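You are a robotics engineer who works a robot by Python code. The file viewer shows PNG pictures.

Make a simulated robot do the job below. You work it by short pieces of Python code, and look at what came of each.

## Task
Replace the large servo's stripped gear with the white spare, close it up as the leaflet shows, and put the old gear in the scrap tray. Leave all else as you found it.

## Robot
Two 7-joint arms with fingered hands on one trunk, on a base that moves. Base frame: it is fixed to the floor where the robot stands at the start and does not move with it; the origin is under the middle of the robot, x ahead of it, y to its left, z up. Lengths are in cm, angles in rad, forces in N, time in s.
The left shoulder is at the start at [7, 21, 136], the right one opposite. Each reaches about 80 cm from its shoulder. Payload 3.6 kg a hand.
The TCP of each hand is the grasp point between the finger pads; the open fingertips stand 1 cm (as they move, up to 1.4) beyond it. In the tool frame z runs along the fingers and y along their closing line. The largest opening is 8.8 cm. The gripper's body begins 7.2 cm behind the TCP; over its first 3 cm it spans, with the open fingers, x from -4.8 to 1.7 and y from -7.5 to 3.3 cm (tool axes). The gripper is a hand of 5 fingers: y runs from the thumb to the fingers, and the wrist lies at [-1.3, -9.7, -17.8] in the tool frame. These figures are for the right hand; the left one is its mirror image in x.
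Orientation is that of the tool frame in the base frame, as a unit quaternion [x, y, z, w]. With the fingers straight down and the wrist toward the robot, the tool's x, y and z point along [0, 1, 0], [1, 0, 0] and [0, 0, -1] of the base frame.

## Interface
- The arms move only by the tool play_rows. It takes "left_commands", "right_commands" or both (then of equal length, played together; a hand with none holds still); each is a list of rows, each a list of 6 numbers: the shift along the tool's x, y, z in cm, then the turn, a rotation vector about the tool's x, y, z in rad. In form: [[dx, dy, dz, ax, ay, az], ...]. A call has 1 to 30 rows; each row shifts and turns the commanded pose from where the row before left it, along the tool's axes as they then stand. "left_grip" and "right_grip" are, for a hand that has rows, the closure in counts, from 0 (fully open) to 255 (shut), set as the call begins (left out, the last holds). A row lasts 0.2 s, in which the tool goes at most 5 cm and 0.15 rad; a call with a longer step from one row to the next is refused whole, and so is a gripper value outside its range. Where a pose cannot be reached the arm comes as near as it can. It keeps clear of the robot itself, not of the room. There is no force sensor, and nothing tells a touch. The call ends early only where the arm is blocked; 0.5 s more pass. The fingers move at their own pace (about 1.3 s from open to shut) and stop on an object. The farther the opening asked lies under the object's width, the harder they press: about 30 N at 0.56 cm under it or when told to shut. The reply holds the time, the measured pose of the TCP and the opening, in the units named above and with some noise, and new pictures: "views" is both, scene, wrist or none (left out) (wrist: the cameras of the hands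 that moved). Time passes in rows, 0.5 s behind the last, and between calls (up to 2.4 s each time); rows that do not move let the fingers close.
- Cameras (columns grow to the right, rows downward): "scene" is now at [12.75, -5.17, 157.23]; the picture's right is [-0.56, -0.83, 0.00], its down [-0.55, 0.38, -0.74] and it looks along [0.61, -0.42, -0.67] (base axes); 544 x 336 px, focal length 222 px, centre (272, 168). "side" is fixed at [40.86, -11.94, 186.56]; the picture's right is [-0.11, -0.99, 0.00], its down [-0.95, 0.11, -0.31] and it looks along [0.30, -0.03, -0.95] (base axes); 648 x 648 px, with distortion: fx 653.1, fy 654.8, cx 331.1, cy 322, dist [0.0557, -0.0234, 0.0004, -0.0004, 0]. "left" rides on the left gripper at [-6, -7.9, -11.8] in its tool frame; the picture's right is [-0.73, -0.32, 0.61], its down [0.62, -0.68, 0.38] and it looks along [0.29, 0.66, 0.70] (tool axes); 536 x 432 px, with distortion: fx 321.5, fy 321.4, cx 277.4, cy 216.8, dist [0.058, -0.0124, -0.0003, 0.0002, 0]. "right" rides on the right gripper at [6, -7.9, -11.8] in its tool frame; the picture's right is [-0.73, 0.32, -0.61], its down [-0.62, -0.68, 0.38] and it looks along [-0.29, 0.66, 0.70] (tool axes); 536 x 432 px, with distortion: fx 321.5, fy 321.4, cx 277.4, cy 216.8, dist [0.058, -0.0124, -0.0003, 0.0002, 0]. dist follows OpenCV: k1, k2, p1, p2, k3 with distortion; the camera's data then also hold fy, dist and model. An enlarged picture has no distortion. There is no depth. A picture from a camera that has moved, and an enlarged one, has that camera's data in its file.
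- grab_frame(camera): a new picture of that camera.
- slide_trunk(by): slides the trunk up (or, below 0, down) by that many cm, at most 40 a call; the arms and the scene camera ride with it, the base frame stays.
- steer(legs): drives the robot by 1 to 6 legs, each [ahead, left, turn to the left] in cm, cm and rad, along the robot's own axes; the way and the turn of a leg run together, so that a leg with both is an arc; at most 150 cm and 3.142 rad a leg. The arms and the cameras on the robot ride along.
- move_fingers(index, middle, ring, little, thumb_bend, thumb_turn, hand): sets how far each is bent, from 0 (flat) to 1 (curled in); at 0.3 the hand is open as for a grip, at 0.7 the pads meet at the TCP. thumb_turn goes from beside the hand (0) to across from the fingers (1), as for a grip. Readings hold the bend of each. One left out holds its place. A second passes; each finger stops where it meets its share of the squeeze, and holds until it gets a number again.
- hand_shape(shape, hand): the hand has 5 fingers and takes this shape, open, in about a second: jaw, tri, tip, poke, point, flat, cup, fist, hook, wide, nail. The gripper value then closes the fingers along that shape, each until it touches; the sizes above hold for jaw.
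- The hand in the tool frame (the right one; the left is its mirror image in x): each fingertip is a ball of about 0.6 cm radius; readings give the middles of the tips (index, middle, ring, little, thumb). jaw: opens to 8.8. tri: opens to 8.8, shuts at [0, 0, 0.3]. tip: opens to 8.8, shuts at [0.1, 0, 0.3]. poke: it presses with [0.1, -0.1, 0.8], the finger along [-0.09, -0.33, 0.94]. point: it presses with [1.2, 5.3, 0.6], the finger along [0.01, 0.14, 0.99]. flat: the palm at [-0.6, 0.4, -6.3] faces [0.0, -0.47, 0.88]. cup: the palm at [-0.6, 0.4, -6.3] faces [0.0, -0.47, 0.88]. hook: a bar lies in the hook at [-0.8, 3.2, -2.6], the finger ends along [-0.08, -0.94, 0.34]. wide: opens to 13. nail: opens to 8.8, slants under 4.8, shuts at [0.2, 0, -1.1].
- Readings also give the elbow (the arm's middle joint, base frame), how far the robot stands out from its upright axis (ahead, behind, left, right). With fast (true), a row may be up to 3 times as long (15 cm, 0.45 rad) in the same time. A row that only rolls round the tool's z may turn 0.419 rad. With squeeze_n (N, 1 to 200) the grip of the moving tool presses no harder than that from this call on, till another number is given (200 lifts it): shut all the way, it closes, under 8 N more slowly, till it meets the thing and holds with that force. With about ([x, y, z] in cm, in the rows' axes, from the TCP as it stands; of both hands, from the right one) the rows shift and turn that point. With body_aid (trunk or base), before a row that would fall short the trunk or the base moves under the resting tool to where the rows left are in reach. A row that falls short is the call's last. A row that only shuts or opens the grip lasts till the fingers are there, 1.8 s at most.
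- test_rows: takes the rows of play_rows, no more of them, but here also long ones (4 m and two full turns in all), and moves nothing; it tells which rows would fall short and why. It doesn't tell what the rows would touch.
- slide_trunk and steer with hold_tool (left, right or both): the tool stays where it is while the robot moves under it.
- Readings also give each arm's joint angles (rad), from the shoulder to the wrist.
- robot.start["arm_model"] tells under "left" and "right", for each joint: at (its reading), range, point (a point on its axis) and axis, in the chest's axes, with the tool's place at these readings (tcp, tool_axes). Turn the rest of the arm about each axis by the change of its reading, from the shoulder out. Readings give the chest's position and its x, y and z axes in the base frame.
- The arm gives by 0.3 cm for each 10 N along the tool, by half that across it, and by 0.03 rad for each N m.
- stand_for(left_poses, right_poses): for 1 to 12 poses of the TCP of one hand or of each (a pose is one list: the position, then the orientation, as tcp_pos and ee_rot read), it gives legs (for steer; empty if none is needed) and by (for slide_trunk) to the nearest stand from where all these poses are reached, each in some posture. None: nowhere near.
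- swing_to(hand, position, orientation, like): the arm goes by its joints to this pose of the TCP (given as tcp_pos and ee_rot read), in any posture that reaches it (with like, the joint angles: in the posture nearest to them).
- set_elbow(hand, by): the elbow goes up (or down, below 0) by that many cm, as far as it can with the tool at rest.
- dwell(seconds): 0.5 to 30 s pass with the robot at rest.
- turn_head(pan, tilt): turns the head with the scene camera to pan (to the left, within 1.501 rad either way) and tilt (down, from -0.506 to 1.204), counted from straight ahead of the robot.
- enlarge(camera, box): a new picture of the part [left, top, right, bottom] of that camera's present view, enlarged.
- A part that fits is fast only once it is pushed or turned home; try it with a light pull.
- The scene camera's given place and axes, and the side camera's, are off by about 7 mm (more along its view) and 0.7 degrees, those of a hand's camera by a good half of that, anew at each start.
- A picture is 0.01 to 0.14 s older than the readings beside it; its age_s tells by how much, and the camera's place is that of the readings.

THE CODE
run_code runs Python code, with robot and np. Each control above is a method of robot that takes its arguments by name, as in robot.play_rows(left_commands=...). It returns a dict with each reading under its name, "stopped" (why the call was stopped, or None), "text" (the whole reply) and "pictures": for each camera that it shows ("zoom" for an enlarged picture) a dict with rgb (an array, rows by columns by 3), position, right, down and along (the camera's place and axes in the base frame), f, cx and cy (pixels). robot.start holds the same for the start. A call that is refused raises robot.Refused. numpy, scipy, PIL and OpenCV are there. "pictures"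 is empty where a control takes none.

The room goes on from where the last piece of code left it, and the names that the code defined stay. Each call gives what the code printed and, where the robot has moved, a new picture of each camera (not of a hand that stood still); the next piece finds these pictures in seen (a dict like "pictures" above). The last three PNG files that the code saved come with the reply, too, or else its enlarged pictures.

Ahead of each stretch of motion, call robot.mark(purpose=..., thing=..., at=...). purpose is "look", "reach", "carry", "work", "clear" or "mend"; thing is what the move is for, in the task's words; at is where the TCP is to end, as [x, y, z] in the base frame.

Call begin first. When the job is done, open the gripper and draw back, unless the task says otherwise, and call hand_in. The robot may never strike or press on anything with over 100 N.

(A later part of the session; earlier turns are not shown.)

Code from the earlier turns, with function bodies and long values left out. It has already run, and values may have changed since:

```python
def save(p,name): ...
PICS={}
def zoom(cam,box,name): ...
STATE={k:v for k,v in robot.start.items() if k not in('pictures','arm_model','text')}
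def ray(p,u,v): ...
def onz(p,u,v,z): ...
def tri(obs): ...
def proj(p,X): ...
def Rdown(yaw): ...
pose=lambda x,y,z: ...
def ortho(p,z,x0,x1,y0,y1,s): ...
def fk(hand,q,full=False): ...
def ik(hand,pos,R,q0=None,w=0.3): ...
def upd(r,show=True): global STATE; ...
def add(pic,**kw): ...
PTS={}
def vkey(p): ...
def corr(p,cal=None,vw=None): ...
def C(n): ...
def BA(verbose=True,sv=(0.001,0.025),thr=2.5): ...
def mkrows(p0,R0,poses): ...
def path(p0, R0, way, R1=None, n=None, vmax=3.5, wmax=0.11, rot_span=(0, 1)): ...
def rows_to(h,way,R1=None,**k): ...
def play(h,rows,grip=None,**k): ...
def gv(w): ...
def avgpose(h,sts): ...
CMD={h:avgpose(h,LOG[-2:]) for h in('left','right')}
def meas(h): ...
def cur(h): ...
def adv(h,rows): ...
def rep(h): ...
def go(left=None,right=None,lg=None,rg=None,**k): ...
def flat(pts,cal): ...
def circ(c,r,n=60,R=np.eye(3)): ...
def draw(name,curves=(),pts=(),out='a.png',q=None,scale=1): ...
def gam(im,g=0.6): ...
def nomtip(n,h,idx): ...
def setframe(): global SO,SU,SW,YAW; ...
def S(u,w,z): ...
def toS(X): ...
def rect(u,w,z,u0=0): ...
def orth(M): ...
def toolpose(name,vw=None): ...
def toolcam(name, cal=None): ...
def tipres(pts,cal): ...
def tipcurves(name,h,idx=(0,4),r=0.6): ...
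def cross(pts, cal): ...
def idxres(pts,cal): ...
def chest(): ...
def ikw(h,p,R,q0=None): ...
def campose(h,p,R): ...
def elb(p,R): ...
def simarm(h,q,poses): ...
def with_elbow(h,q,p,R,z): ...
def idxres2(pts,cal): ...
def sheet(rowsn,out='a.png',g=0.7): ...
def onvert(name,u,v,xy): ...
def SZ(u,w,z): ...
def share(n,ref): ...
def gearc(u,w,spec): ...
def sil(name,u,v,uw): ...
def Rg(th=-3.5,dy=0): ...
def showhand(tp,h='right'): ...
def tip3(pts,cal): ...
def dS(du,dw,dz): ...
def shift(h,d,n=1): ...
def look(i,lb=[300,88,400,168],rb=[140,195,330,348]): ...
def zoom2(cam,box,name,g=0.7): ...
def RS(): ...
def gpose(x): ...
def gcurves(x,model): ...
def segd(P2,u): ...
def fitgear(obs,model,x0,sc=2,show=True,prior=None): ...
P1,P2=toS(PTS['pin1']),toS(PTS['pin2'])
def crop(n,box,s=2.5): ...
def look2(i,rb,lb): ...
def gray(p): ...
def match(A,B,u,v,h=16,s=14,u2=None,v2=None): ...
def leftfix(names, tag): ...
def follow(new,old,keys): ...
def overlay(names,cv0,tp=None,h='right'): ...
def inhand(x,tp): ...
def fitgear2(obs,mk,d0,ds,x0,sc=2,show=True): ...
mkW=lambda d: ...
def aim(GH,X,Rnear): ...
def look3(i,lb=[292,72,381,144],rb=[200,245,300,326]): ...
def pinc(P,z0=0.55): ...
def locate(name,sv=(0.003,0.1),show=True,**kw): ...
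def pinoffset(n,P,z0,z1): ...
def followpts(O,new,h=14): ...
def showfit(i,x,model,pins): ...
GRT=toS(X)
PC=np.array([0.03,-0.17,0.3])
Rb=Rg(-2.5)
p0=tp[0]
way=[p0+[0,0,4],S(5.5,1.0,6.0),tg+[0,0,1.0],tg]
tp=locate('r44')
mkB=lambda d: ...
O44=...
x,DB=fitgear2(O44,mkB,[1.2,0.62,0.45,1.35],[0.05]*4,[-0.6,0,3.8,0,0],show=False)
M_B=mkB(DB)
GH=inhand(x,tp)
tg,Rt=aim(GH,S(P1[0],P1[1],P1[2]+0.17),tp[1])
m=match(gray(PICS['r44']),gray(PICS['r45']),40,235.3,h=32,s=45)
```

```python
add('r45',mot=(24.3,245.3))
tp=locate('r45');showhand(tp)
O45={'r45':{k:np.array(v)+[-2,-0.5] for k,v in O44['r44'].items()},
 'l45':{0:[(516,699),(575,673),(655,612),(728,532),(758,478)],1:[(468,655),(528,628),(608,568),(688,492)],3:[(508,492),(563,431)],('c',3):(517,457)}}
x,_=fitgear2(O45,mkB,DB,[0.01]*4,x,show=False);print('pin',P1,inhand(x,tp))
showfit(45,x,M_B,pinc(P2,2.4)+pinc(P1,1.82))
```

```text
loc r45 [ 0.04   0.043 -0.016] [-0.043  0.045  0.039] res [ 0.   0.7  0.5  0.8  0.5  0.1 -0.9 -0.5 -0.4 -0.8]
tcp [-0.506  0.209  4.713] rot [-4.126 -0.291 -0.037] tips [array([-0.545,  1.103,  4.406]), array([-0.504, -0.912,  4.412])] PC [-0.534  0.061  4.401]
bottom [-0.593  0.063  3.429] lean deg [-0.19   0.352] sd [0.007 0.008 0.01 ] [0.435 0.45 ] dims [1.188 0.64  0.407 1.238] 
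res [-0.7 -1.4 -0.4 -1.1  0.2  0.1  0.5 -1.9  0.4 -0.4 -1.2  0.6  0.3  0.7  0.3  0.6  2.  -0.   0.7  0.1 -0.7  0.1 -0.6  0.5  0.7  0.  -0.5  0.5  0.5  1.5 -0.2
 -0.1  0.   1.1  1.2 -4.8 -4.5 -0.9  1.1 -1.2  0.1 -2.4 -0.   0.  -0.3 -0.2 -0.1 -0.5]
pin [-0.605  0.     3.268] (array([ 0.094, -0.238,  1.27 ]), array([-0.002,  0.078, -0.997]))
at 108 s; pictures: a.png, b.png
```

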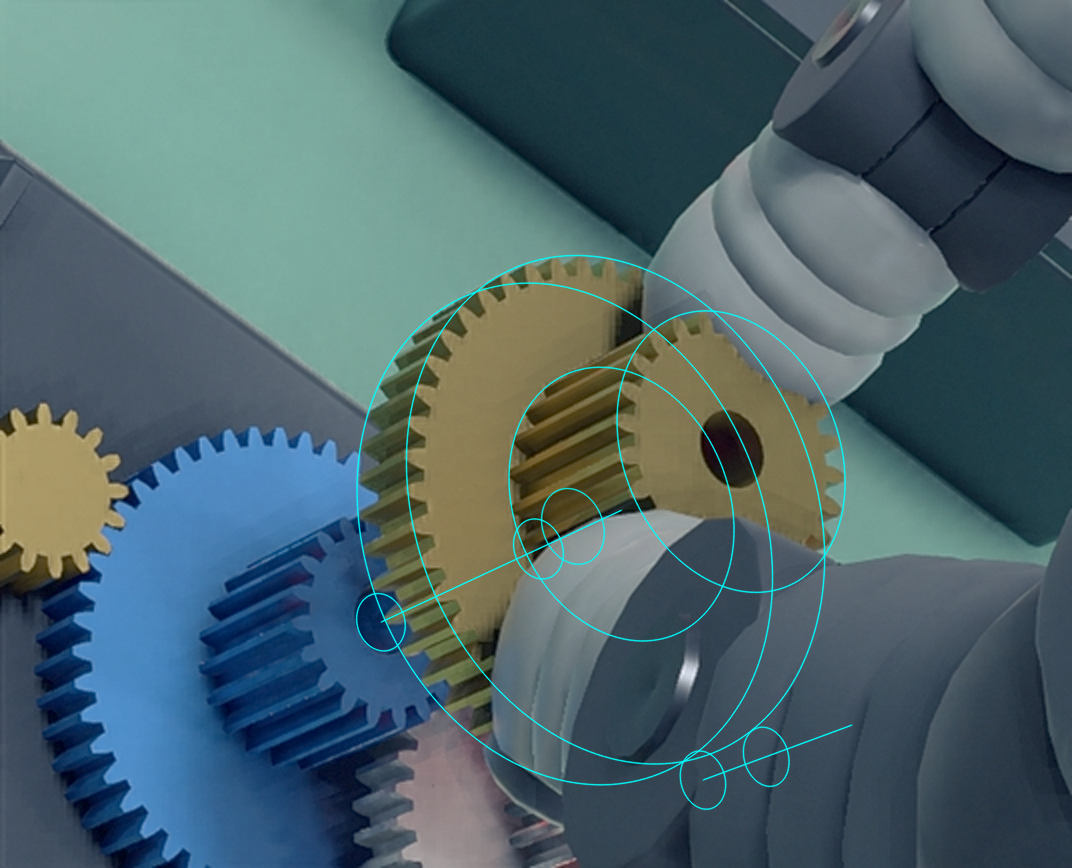

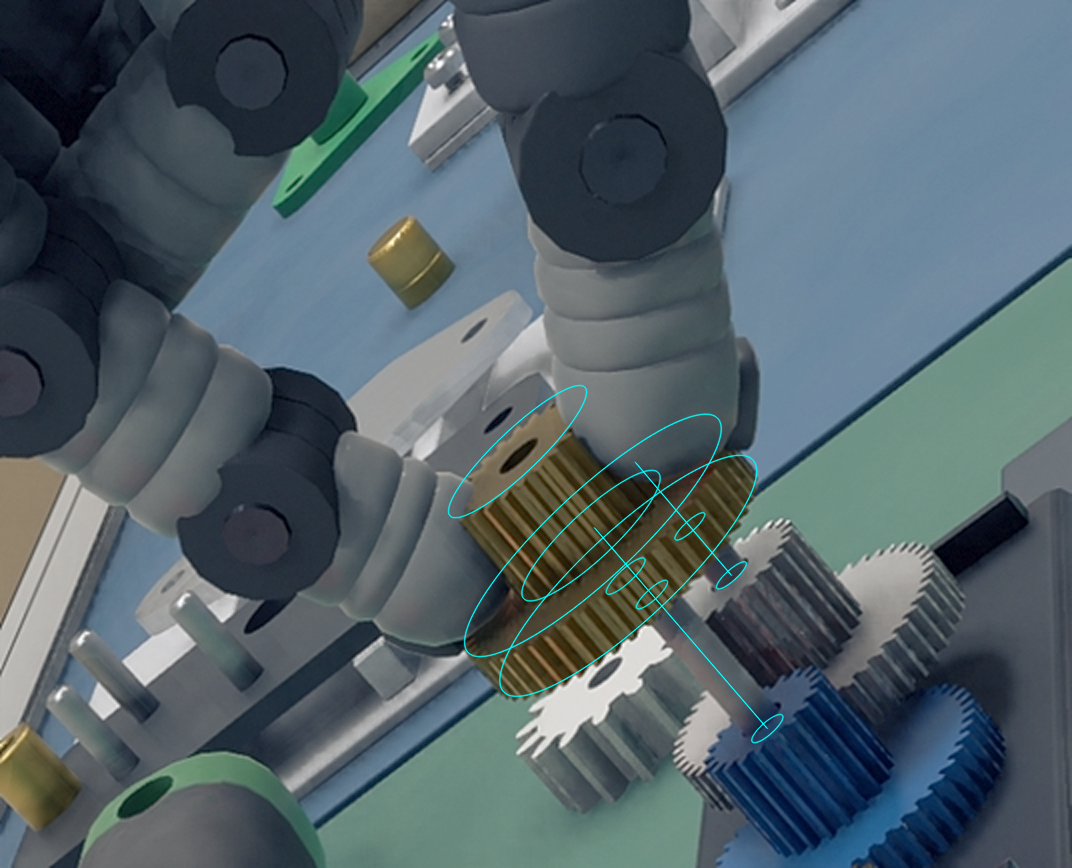

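```python
CMD['right']=tp
robot.mark(purpose='work',thing='brass gear',at=list(tp[0]+[0,0,-1.6]))
r=go(right=shift('right',dS(-0.01,-0.04,-0.06),1)+shift('right',dS(0,0,-0.55),3))
look3(46,lb=[295,86,384,158])
```

```text
right t 109.5 tcp [65.26 -7.54 88.34] yaw 8.86 meas-cmd [-0.068 -0.119  0.031] [-0.107 -0.006  0.031] w 0.49
   q [-0.143, 0.227, -0.548, 1.897, -0.311, -1.066, 0.668] tips [[0.04, 0.87, 0.37], [-0.74, -0.35, -4.76], [-2.14, -0.42, -5.29], [-3.0, -0.64, -5.71], [0.13, -1.22, 0.33]] bend [0.67, 0.99, 1.0, 1.0, 0.67, 1.0]
["right joints allow a turn about the tool's z of: [0.698, -4.538]"]
leftfix 13 moved [-0.019  0.018  0.065] [-0.049 -0.032 -0.016] res px 2.07
at 110 s; pictures: scene, right, side, r46a.png, r46.png, l46.png
```

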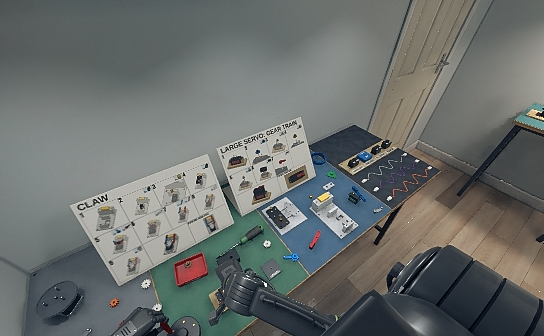

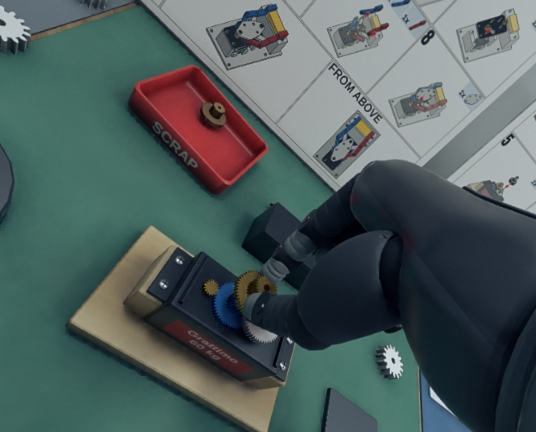

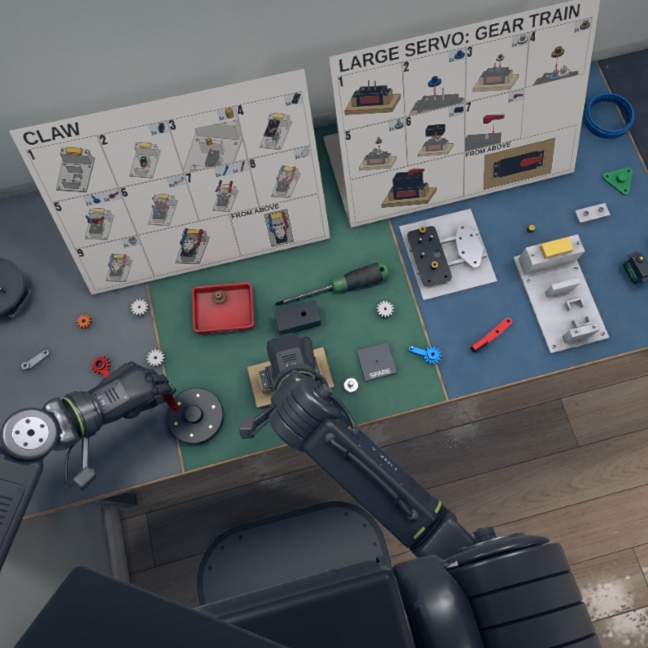

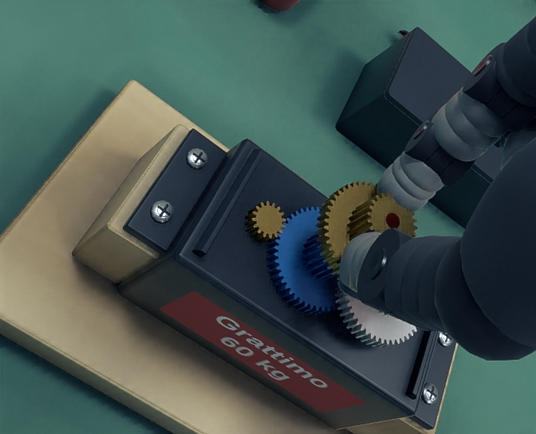

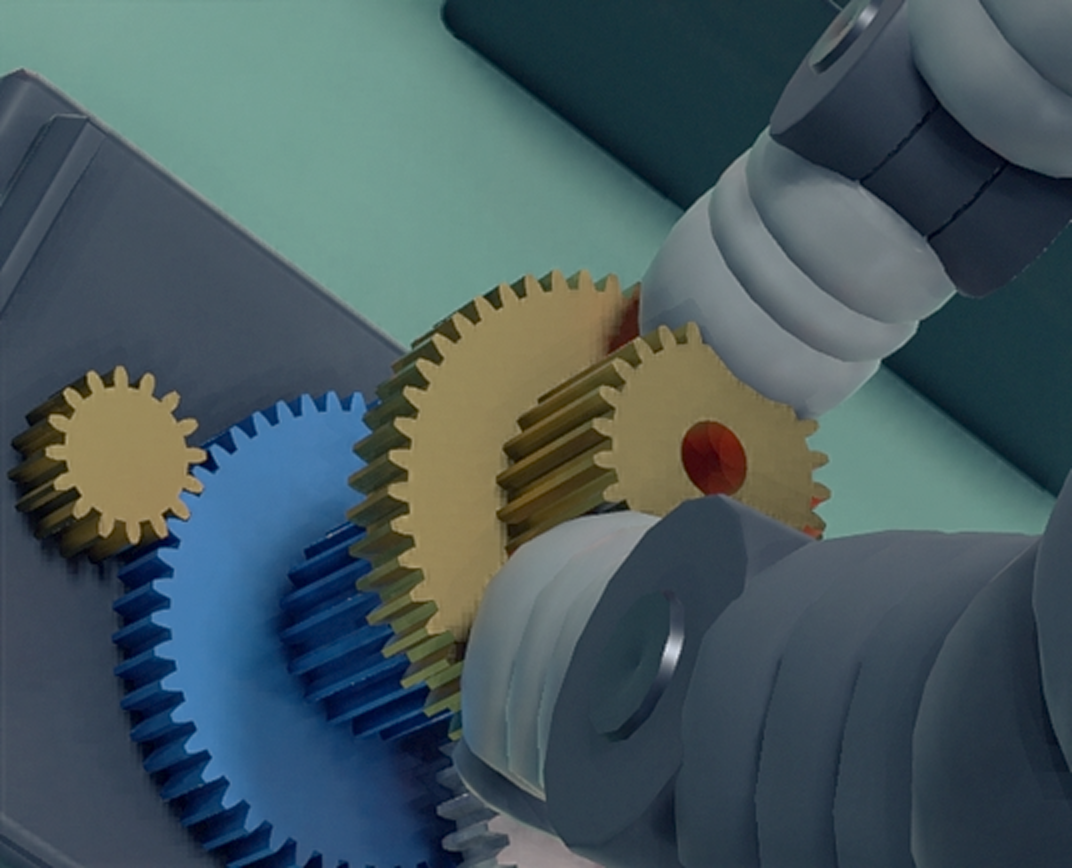

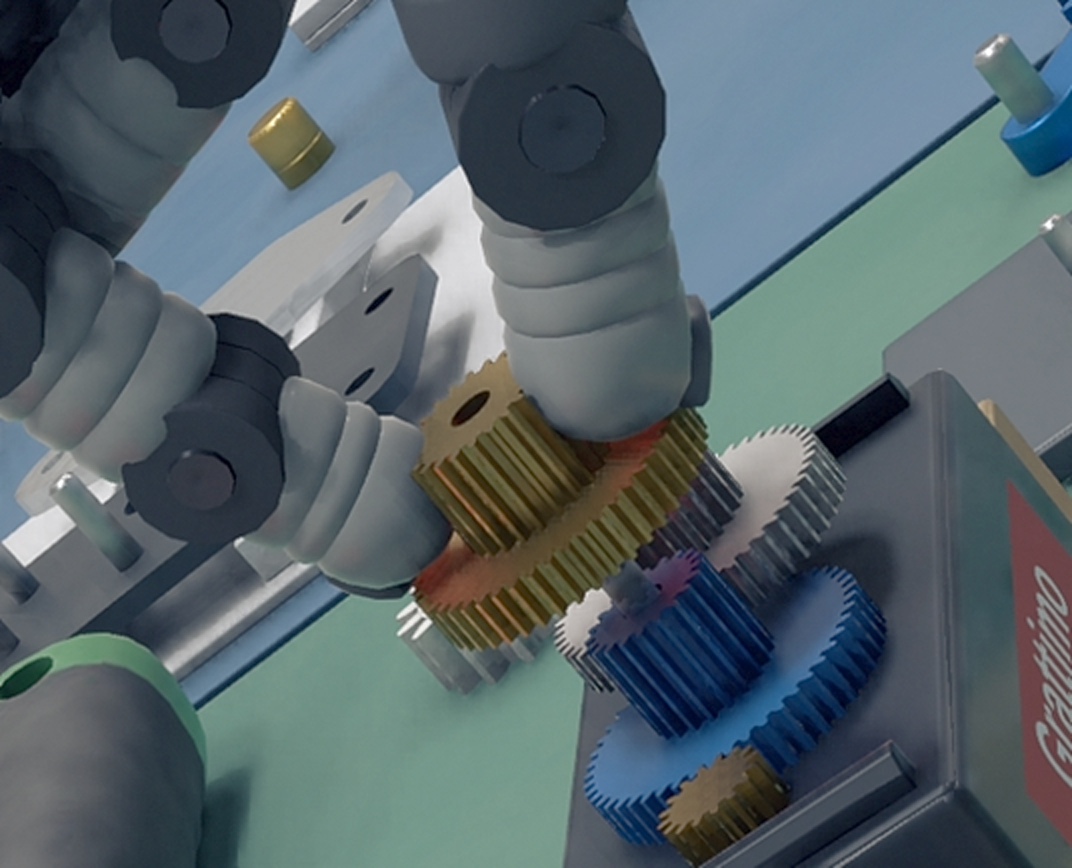

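```python
follow('r46a','r45a',['scr_LB','scr_LF','scr_RF','base_LB']);add('r46',mot=(63.3,227.5))
tp=locate('r46');showhand(tp)
O46={'r46':{0:[(410,349),(378,391),(355,446),(349,511),(355,583),(383,652),(425,713)],1:[(584,271),(529,277),(476,299),(433,338),(405,391),(390,456),(393,527),(411,597)],2:[(537,400),(505,446),(499,515)],3:[(692,323),(635,341),(601,392),(593,461),(817,424),(831,492)],('c',3):(714,458)},
 'l46':{0:[(468,649),(530,630),(610,570),(683,492),(709,435)],1:[(414,595),(470,595),(560,535),(650,450)],3:[(413,468),(465,452),(520,392)],('c',3):(471,408)}}
x,_=fitgear2(O46,mkB,DB,[0.01]*4,[-0.6,0,2.85,0,0],show=True);print('pin',P1,inhand(x,tp))
```

```text
loc r46 [0.018 0.007 0.029] [-0.017  0.031  0.044] res [ 0.1  0.4  0.4  0.9  0.7  0.2 -0.9 -0.7 -0.5 -0.7]
tcp [-0.572  0.184  4.051] rot [-3.98  -0.343  0.019] tips [array([-0.61 ,  1.077,  3.742]), array([-0.7  , -1.011,  3.637])] PC [-0.6    0.035  3.74 ]
bottom [-0.619  0.002  2.715] lean deg [-3.917 -1.333] sd [0.007 0.008 0.011] [0.467 0.474] dims [1.184 0.637 0.409 1.238] 
res [-0.7 -0.8 -0.3 -1.3  0.3 -0.4 -0.2 -0.2 -0.6  0.3  1.   0.5  0.5  0.2  0.8  0.5  0.1 -0.5  0.5  0.1 -1.   0.3 -0.3 -0.  -0.1  1.5  1.4  0.5 -1.2  0.4  1.5
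 -0.5 -2.7 -4.1  0.7 -1.6  2.2 -0.3 -1.1 -1.5 -0.3 -0.1 -0.6 -0.5  0.2 -0.5]
pin [-0.605  0.     3.268] (array([ 0.055, -0.274,  1.321]), array([ 0.062,  0.046, -0.997]))
at 110 s; pictures: a.png
```

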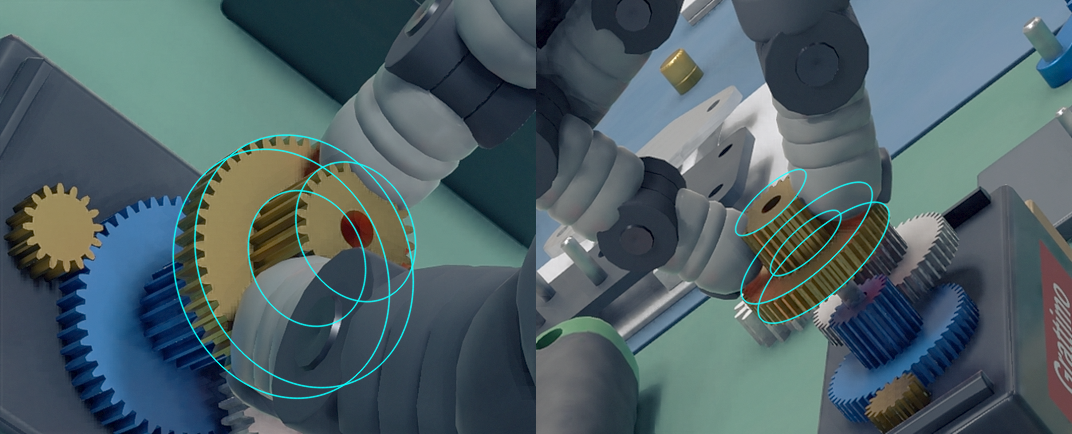

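```python
CMD['right']=tp
r=go(right=shift('right',dS(0.05,0.01,-0.1),1)+shift('right',dS(0,0,-0.8),4))
look3(47,lb=[305,92,394,164])
```

```text
right t 110.8 tcp [65.35 -7.44 87.47] yaw 8.86 meas-cmd [-0.002 -0.029  0.113] [-0.036 -0.142  0.09 ] w 0.48
   q [-0.147, 0.225, -0.546, 1.871, -0.318, -1.038, 0.677] tips [[0.04, 0.87, 0.37], [-0.74, -0.35, -4.76], [-2.14, -0.42, -5.29], [-3.0, -0.64, -5.71], [0.02, -1.17, 0.3]] bend [0.67, 0.99, 1.0, 1.0, 0.67, 1.0]
["right joints allow a turn about the tool's z of: [0.698, -4.538]"]
leftfix 13 moved [-0.011  0.001  0.074] [-0.066 -0.016 -0.016] res px 2.39
at 111 s; pictures: scene, right, side, r47a.png, r47.png, l47.png
```

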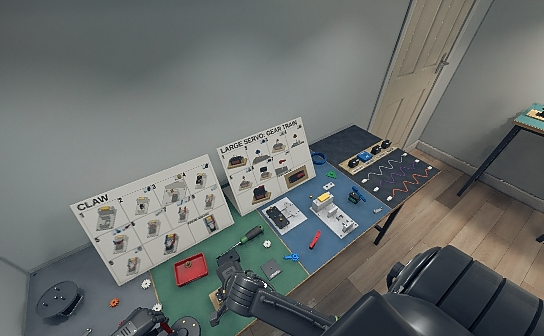

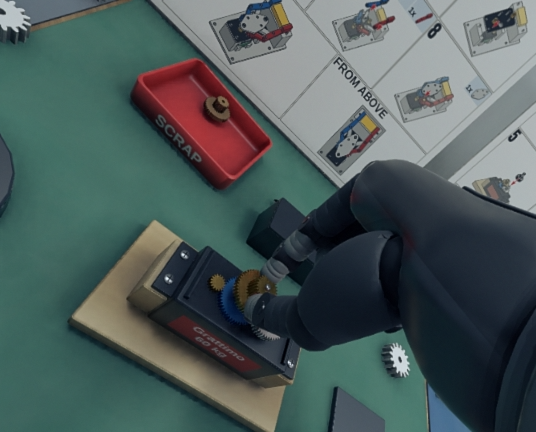

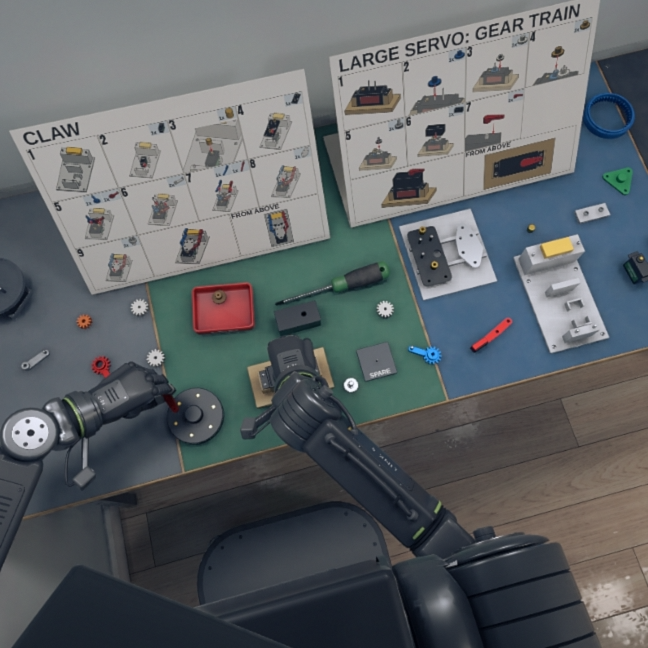

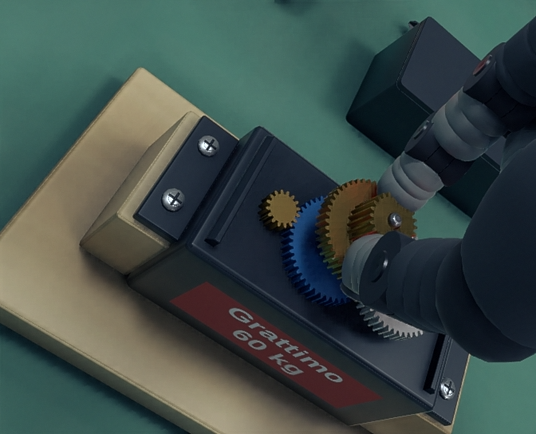

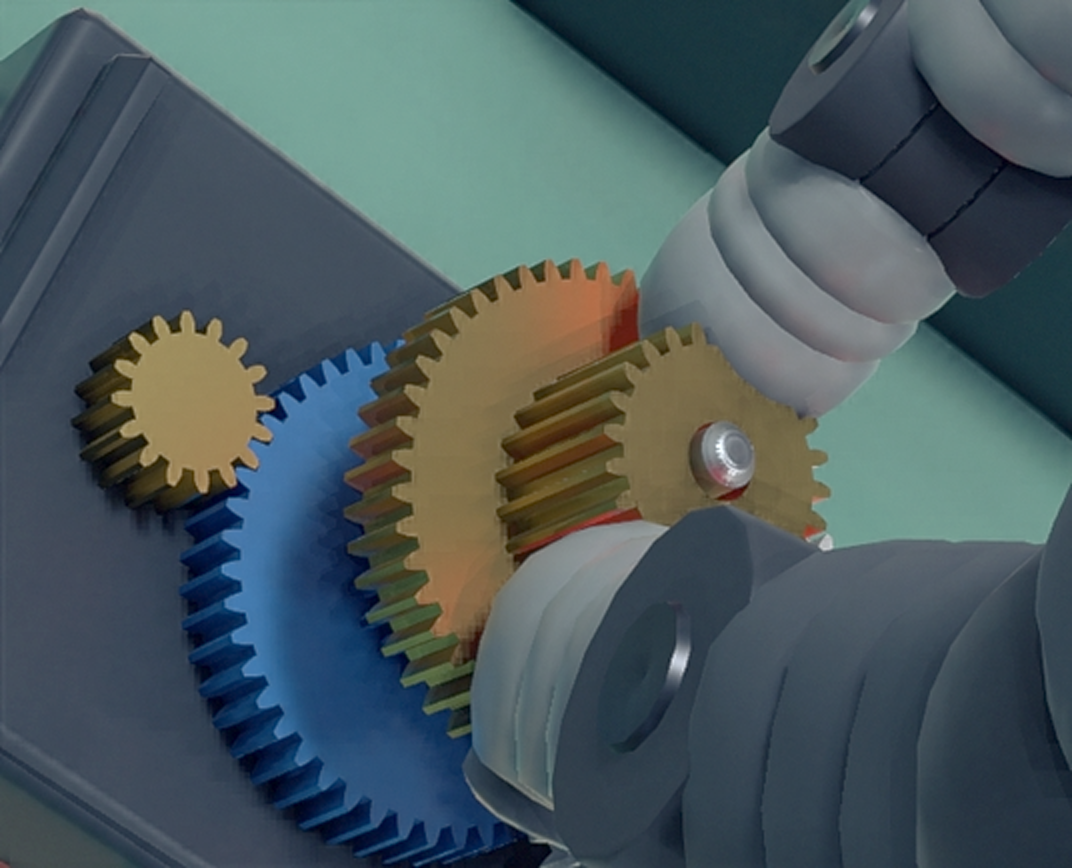

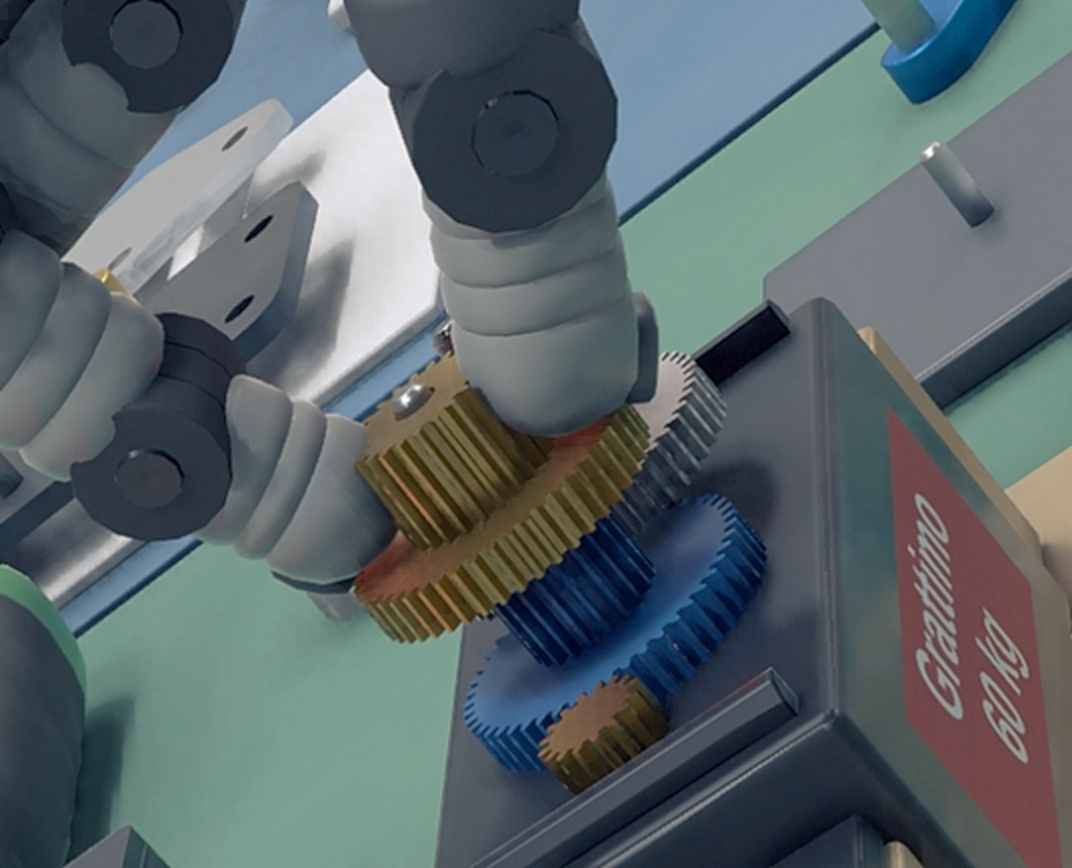

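```python
follow('r47a','r46a',['scr_LB','scr_LF','base_LB']);add('r47a',scr_RF=(448,387.5));add('r47',pin1=(366,225.5),mot=(97,201))
tp=locate('r47');showhand(tp);CMD['right']=tp
robot.mark(purpose='clear',thing='brass gear',at=list(tp[0]+[0,0,3]))
r=go(right=[[0]*6],rg=gv(2.6))
zoom('left',[315,98,404,170],'l48');share('l48','l8');zoom('right',[140,195,330,348],'r48')
Rb=Rg(-3.5);tg=S(GRT[0],GRT[1],GRT[2]-0.42)-Rb@PC
robot.mark(purpose='reach',thing='grey output gear',at=list(tg))
p0=tp[0]
r=go(right=rows_to('right',[p0+[0,0,2.8],S(8.3,-3.2,4.2),tg+[0,0,2.5],tg],Rb,n=13))
zoom('right',[140,195,330,348],'r49');zoom('left',[375,85,464,157],'l49');leftfix(['l49'],49);zoom('right',[150,0,290,190],'r49s')
sheet([('l14','l48','r48'),('r49','l49','r49s')])
```

```text
loc r47 [ 0.088 -0.023 -0.061] [-0.071  0.122 -0.021] res [ 0.8  0.8  0.7  0.6  0.8 -0.1 -1.1 -0.7 -0.4  0.4 -0.2 -1.7]
tcp [-0.495  0.171  3.287] rot [-4.105 -0.264  0.01 ] tips [array([-0.534,  1.065,  2.98 ]), array([-0.514, -0.975,  2.904])] PC [-0.524  0.023  2.975]
right t 112.6 tcp [65.43 -7.45 87.38] yaw 8.86 meas-cmd [ 0.097 -0.009 -0.112] [-0.133 -0.031  0.077] w 2.33
   q [-0.147, 0.225, -0.546, 1.869, -0.318, -1.035, 0.679] tips [[0.04, 1.95, 0.43], [-0.7, -0.36, -4.08], [-2.1, -0.55, -4.67], [-3.02, -0.61, -5.13], [0.02, -1.99, 0.29]] bend [0.57, 0.93, 0.95, 0.97, 0.59, 1.0]
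["right joints allow a turn about the tool's z of: [0.698, -4.538]"]
right t 115.8 tcp [ 63.07 -17.74  81.79] yaw 8.76 meas-cmd [ 0.012 -0.    -0.246] [-0.012 -0.157 -0.016] w 2.32
   q [-0.297, 0.435, -0.424, 1.801, -0.204, -0.747, 0.724] tips [[0.04, 1.95, 0.43], [-0.7, -0.36, -4.08], [-2.1, -0.55, -4.67], [-3.02, -0.61, -5.13], [0.02, -1.99, 0.29]] bend [0.57, 0.93, 0.95, 0.96, 0.59, 1.0]
["right joints allow a turn about the tool's z of: [0.873, -1.047]"]
leftfix 13 moved [-0.001  0.026  0.062] [-0.033 -0.052 -0.021] res px 2.47
at 116 s; pictures: scene, right, side, a.png
```

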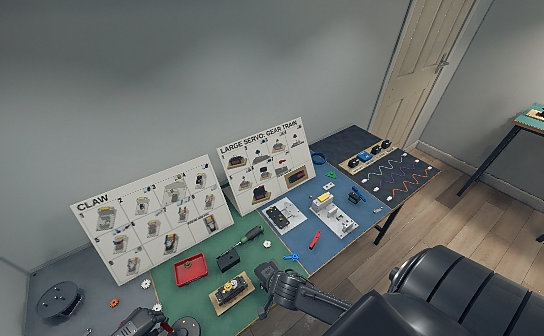

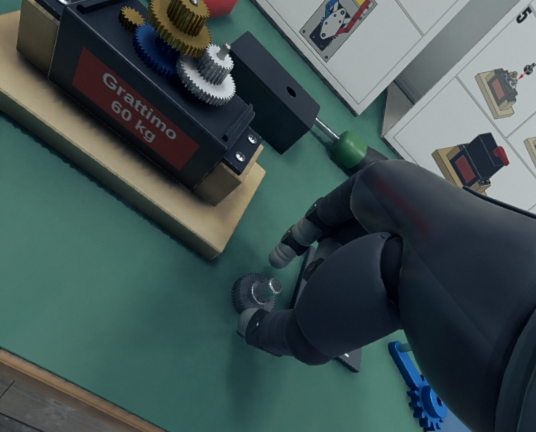

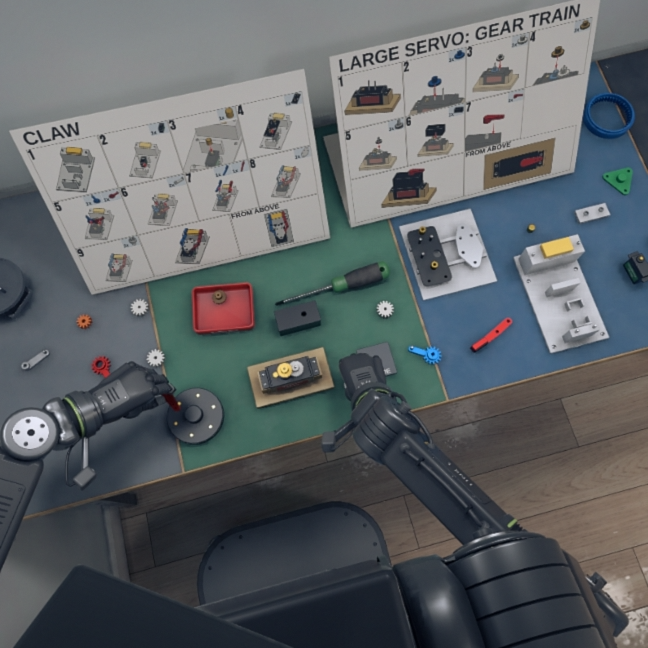

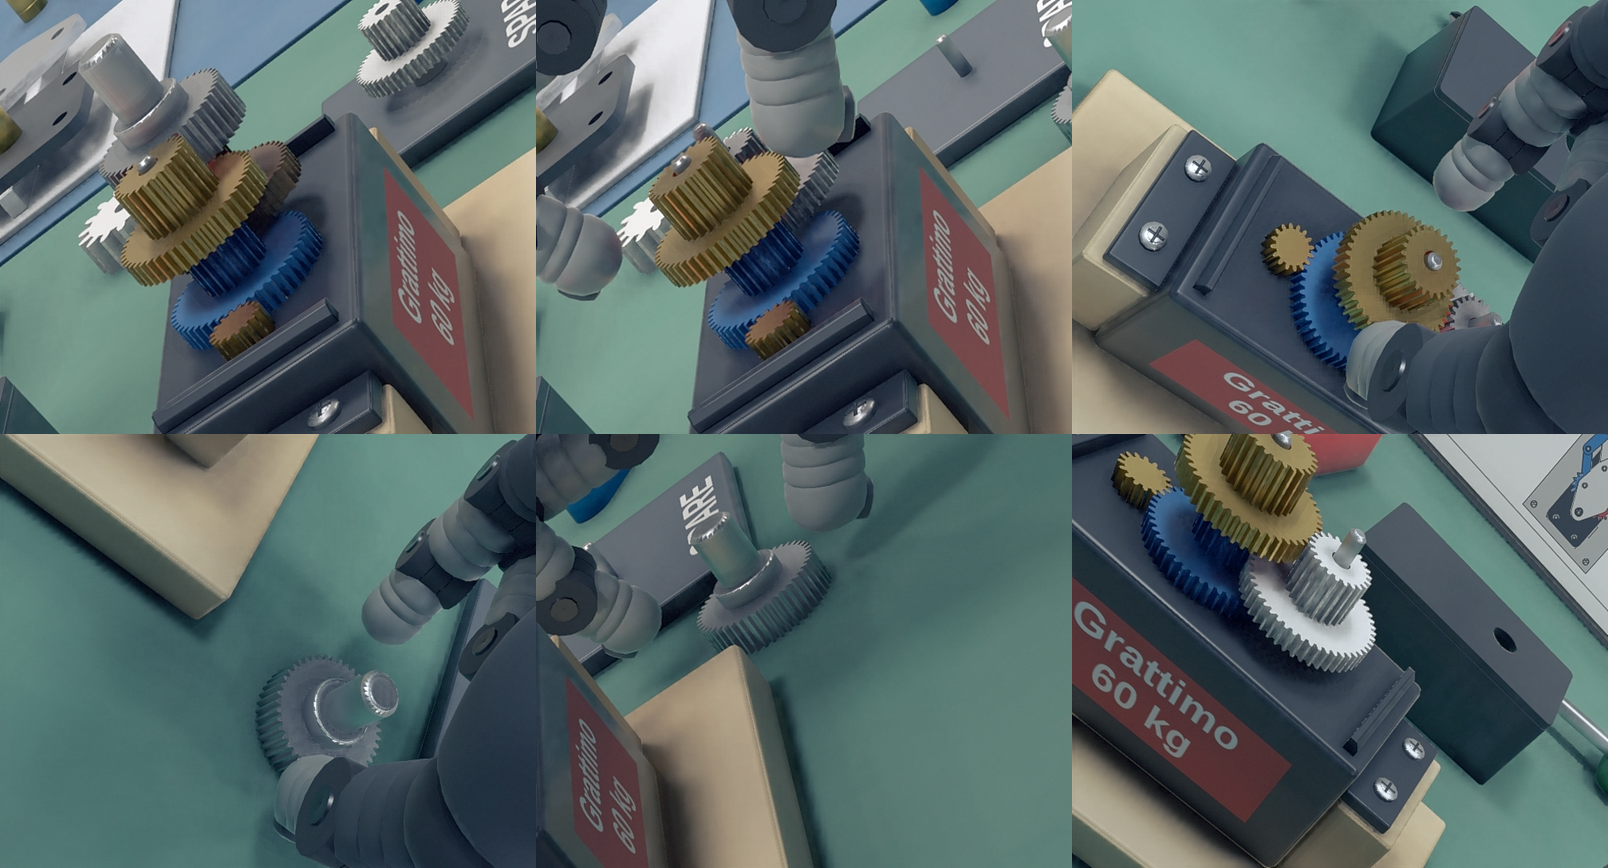

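```python
add('r49s',pin2=(288,102),mot=(76,37.5),scr_RB=(344,313),scr_RF=(315.5,354.5),cvhole=(433,206));add('r49',base_RF=(230,162))
tp=locate('r49');showhand(tp);CMD['right']=tp
X,e=tri([(C('r49'),380,260),(C('l49'),172,95)]);print('grey top',toS(X),e,GRT)
Xi,e=tri([(C('r49'),393,178),(C('l49'),96,192)]);Xt,e2=tri([(C('r49'),317,362),(C('l49'),288,62)]);print(toS(Xi),toS(Xt),e,e2)
d=toS(X)+[0,0,-0.45]-toS(tp[0]+tp[1]@PC);print(d)
if np.abs(d).max()<0.25:
    r=go(right=shift('right',dS(*d))+[[0]*6]*3,rg=255,squeeze_n=4.5)
    zoom('right',[140,195,330,348],'r50');zoom('left',[375,85,464,157],'l50')
    robot.mark(purpose='carry',thing='grey output gear',at=list(S(P2[0],0.1,4.5)))
    r=go(right=shift('right',[0,0,1.0],3))
    zoom('right',[140,195,330,348],'r51');zoom('left',[370,78,459,150],'l51');sheet([('r50','l50'),('r51','l51')])
```

```text
loc r49 [-0.023  0.066 -0.107] [-0.178 -0.071  0.075] res [ 0.1 -0.7 -0.8  0.4 -1.9  1.1 -0.6  2.   0.9 -0.7  0.3 -0.3]
tcp [ 9.234 -3.822 -2.287] rot [-3.494  0.004 -0.01 ] tips [array([ 9.194, -1.849, -2.598]), array([ 9.214, -5.79 , -2.698])] PC [ 9.204 -3.973 -2.597]
grey top [ 9.378 -3.801 -2.131] [0.04, 0.04] [ 9.306 -3.801 -2.059]
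[ 9.359 -1.726 -2.782] [ 9.334 -5.612 -2.877] [0.031, 0.031] [0.03, 0.03]
[0.175 0.172 0.016]
right t 117.1 tcp [ 63.33 -17.78  81.79] yaw 8.85 meas-cmd [ 0.262  0.032 -0.144] [-0.018 -0.166  0.061] w 0.22
   q [-0.293, 0.438, -0.424, 1.798, -0.197, -0.747, 0.723] tips [[0.11, 0.66, 0.41], [-0.74, -0.35, -4.25], [-2.09, -0.59, -4.92], [-3.0, -0.63, -5.41], [0.0, -0.93, 0.32]] bend [0.68, 0.95, 0.97, 0.98, 0.68, 1.0]
["right joints allow a turn about the tool's z of: [0.873, -1.047]"]
right t 118.3 tcp [ 63.3  -17.86  82.87] yaw 8.76 meas-cmd [ 0.232 -0.048 -0.064] [-0.015 -0.163 -0.026] w 0.21
   q [-0.3, 0.45, -0.419, 1.843, -0.183, -0.78, 0.716] tips [[0.11, 0.66, 0.41], [-0.64, -0.37, -4.73], [-2.16, -0.51, -5.21], [-3.1, -0.65, -5.6], [0.0, -0.93, 0.32]] bend [0.68, 0.99, 1.0, 1.0, 0.68, 1.0]
["right joints allow a turn about the tool's z of: [0.873, -1.047]"]
at 118 s; pictures: scene, right, side, a.png
```

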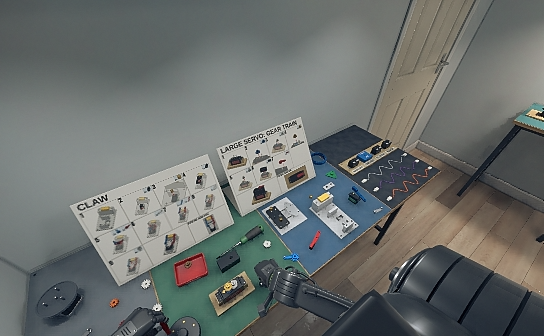

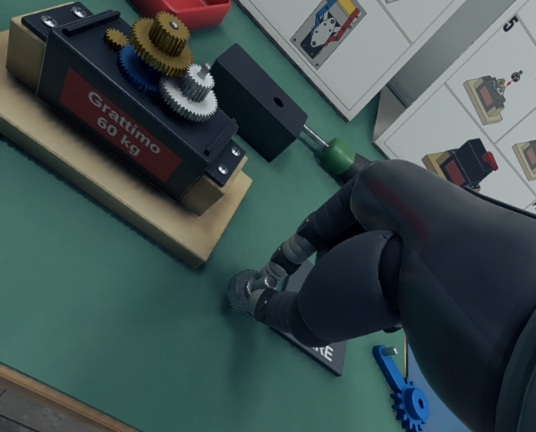

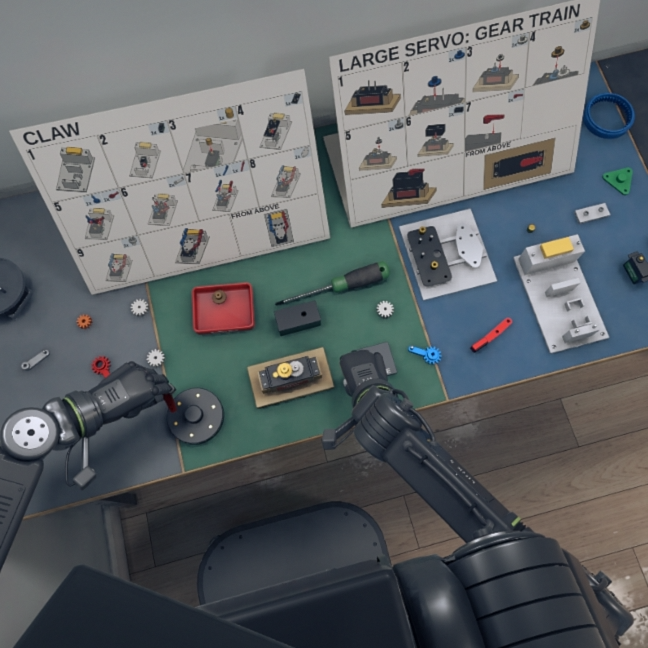

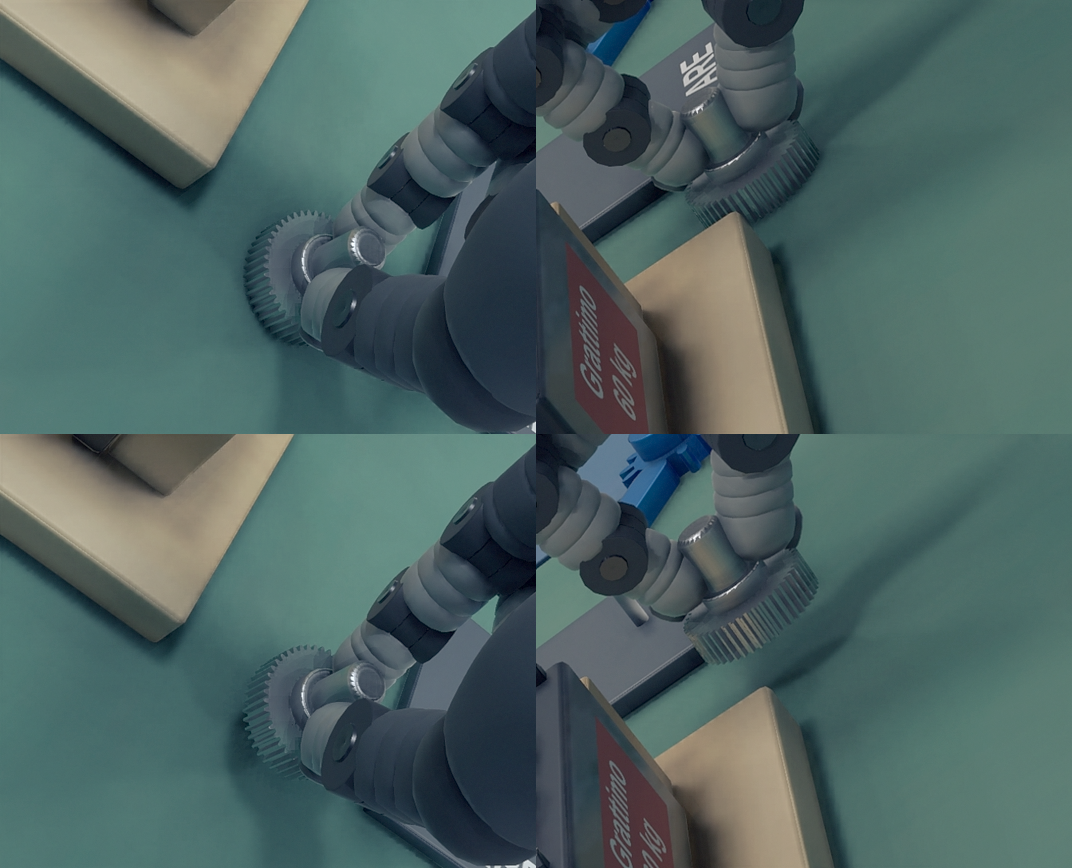

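```python
zoom('right',[130,0,270,190],'r51s');leftfix(['l51'],51);zoom2('right',[200,245,300,326],'r51z');zoom2('left',[370,78,459,150],'l51z');leftfix(['l51z'],51)
for k in('pin1','pin2','mot','scr_RB','scr_RF','cvhole'): print(k,proj(C('r51s'),PTS[k]))
```

```text
leftfix 12 moved [0.011 0.094 0.039] [-0.006 -0.05  -0.003] res px 2.79
leftfix 12 moved [0.011 0.097 0.038] [-0.006 -0.05  -0.002] res px 2.78
pin1 [[207.277  49.583]]
pin2 [[283.707 143.36 ]]
mot [[77.111 81.624]]
scr_RB [[348.401 342.096]]
scr_RF [[318.382 383.946]]
cvhole [[448.407 227.99 ]]
at 118 s; pictures: r51s.png, r51z.png, l51z.png
```

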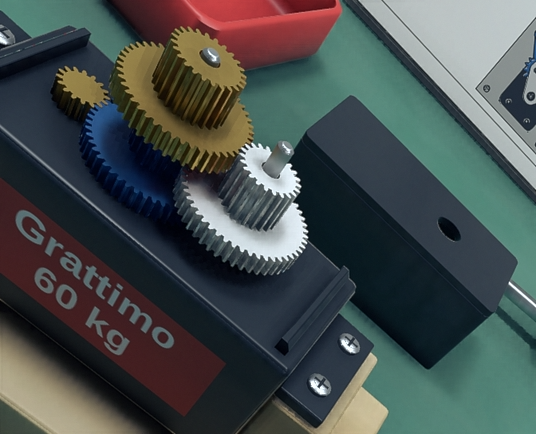

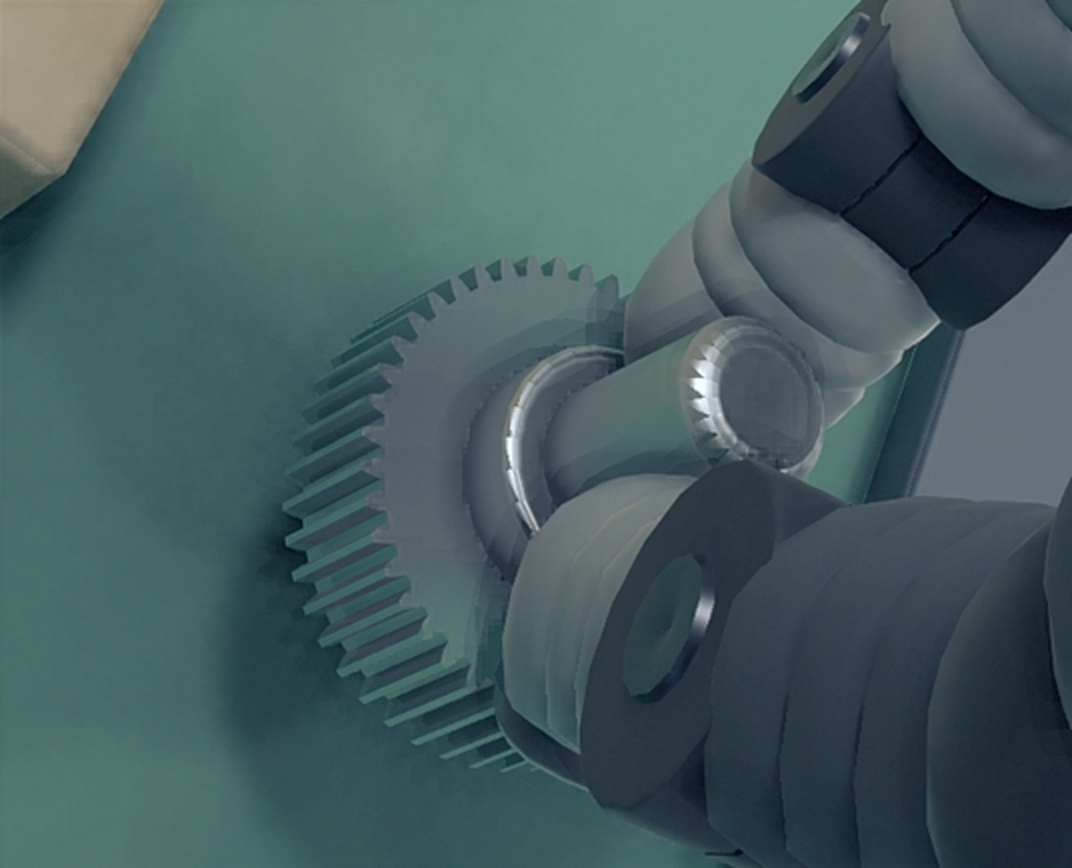

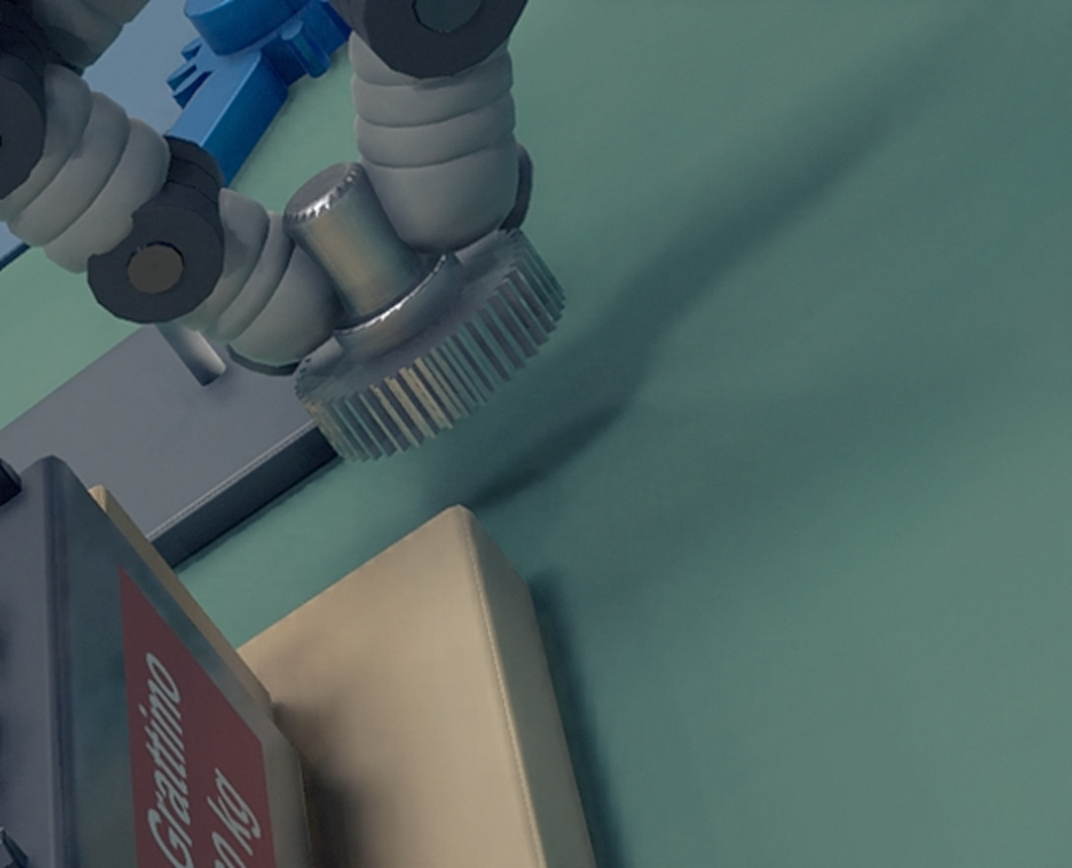

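```python
add('r51s',pin1=(211,54),pin2=(285.5,146),mot=(80,84),scr_RB=(351,343),scr_RF=(320,385),cvhole=(449,228.5));add('r51',base_RF=(184,186))
tp=locate('r51s');showhand(tp)
mkG=lambda d:[(d[0],0),(d[0],d[2]),(d[1],d[2]),(d[1],d[3]),(0.385,d[3]),(0.385,d[4]-0.08),(0.3,d[4])]
O51={'r51z':{0:[(331,359),(302,412),(284,475),(285,543),(304,612),(338,673),(384,724),(441,758)],1:[(586,266),(531,257),(477,267),(429,293),(392,340),(369,398),(365,464),(372,535),(400,602),(440,660)],2:[(478,400),(463,465),(475,535)],('c',6):(768,399)},
 'l51z':{0:[(352,461),(410,448),(480,402),(545,335),(566,302)],1:[(296,385),(315,404),(390,378),(470,312),(520,232)],5:[(285,222),(325,212),(364,168)],('c',6):(322,188)}}
x,DG=fitgear2(O51,mkG,[1.14,0.6,0.72,1.05,2.2],[0.05]*5,[9.3,-3.8,-3.3,0,0]);M_G=mkG(DG)
GH=inhand(x,tp);c=GH[0]+GH[1]*(DG[4]-0.5);print(GH,'shaft at grip height',c,STATE['right_fingertips'][0],STATE['right_fingertips'][4])
```

```text
loc r51s [ 0.016  0.071 -0.07 ] [-0.099  0.035  0.085] res [ 0.4 -1.  -1.3 -0.6 -1.5  3.6 -1.4 -0.9  1.7  1.4  1.4  0.5 -0.1 -0. ]
tcp [ 9.416 -3.53  -1.242] rot [-3.598  0.088  0.12 ] tips [array([ 9.306, -2.845, -1.609]), array([ 9.413, -4.438, -1.619])] PC [ 9.385 -3.68  -1.552]
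bottom [ 9.164 -3.641 -3.059] lean deg [0.367 0.016] sd [0.01  0.009 0.012] [0.482 0.387] dims [1.139 0.617 0.698 1.05  2.169] 
res [-0.3 -1.3  0.1  0.4  0.2 -0.1  0.3 -0.2 -0.1 -0.3 -0.5  0.6  0.2  0.6 -0.6  1.   0.2  0.1  1.4 -0.9 -0.3 -1.8  0.8  0.9  0.7 -0.6 -1.6  0.3  0.2  0.1  0.5
 -1.7 -1.6 -0.8  0.7  1.9 -2.7  0.5  0.   0.  -0.   0.3 -0.4  0.  -0.6]
(array([ 0.248, -0.226,  1.807]), array([-0.005,  0.063, -0.998])) shaft at grip height [ 0.24  -0.121  0.142] [0.11, 0.66, 0.41] [0.0, -0.93, 0.32]
at 118 s; pictures: a.png
```

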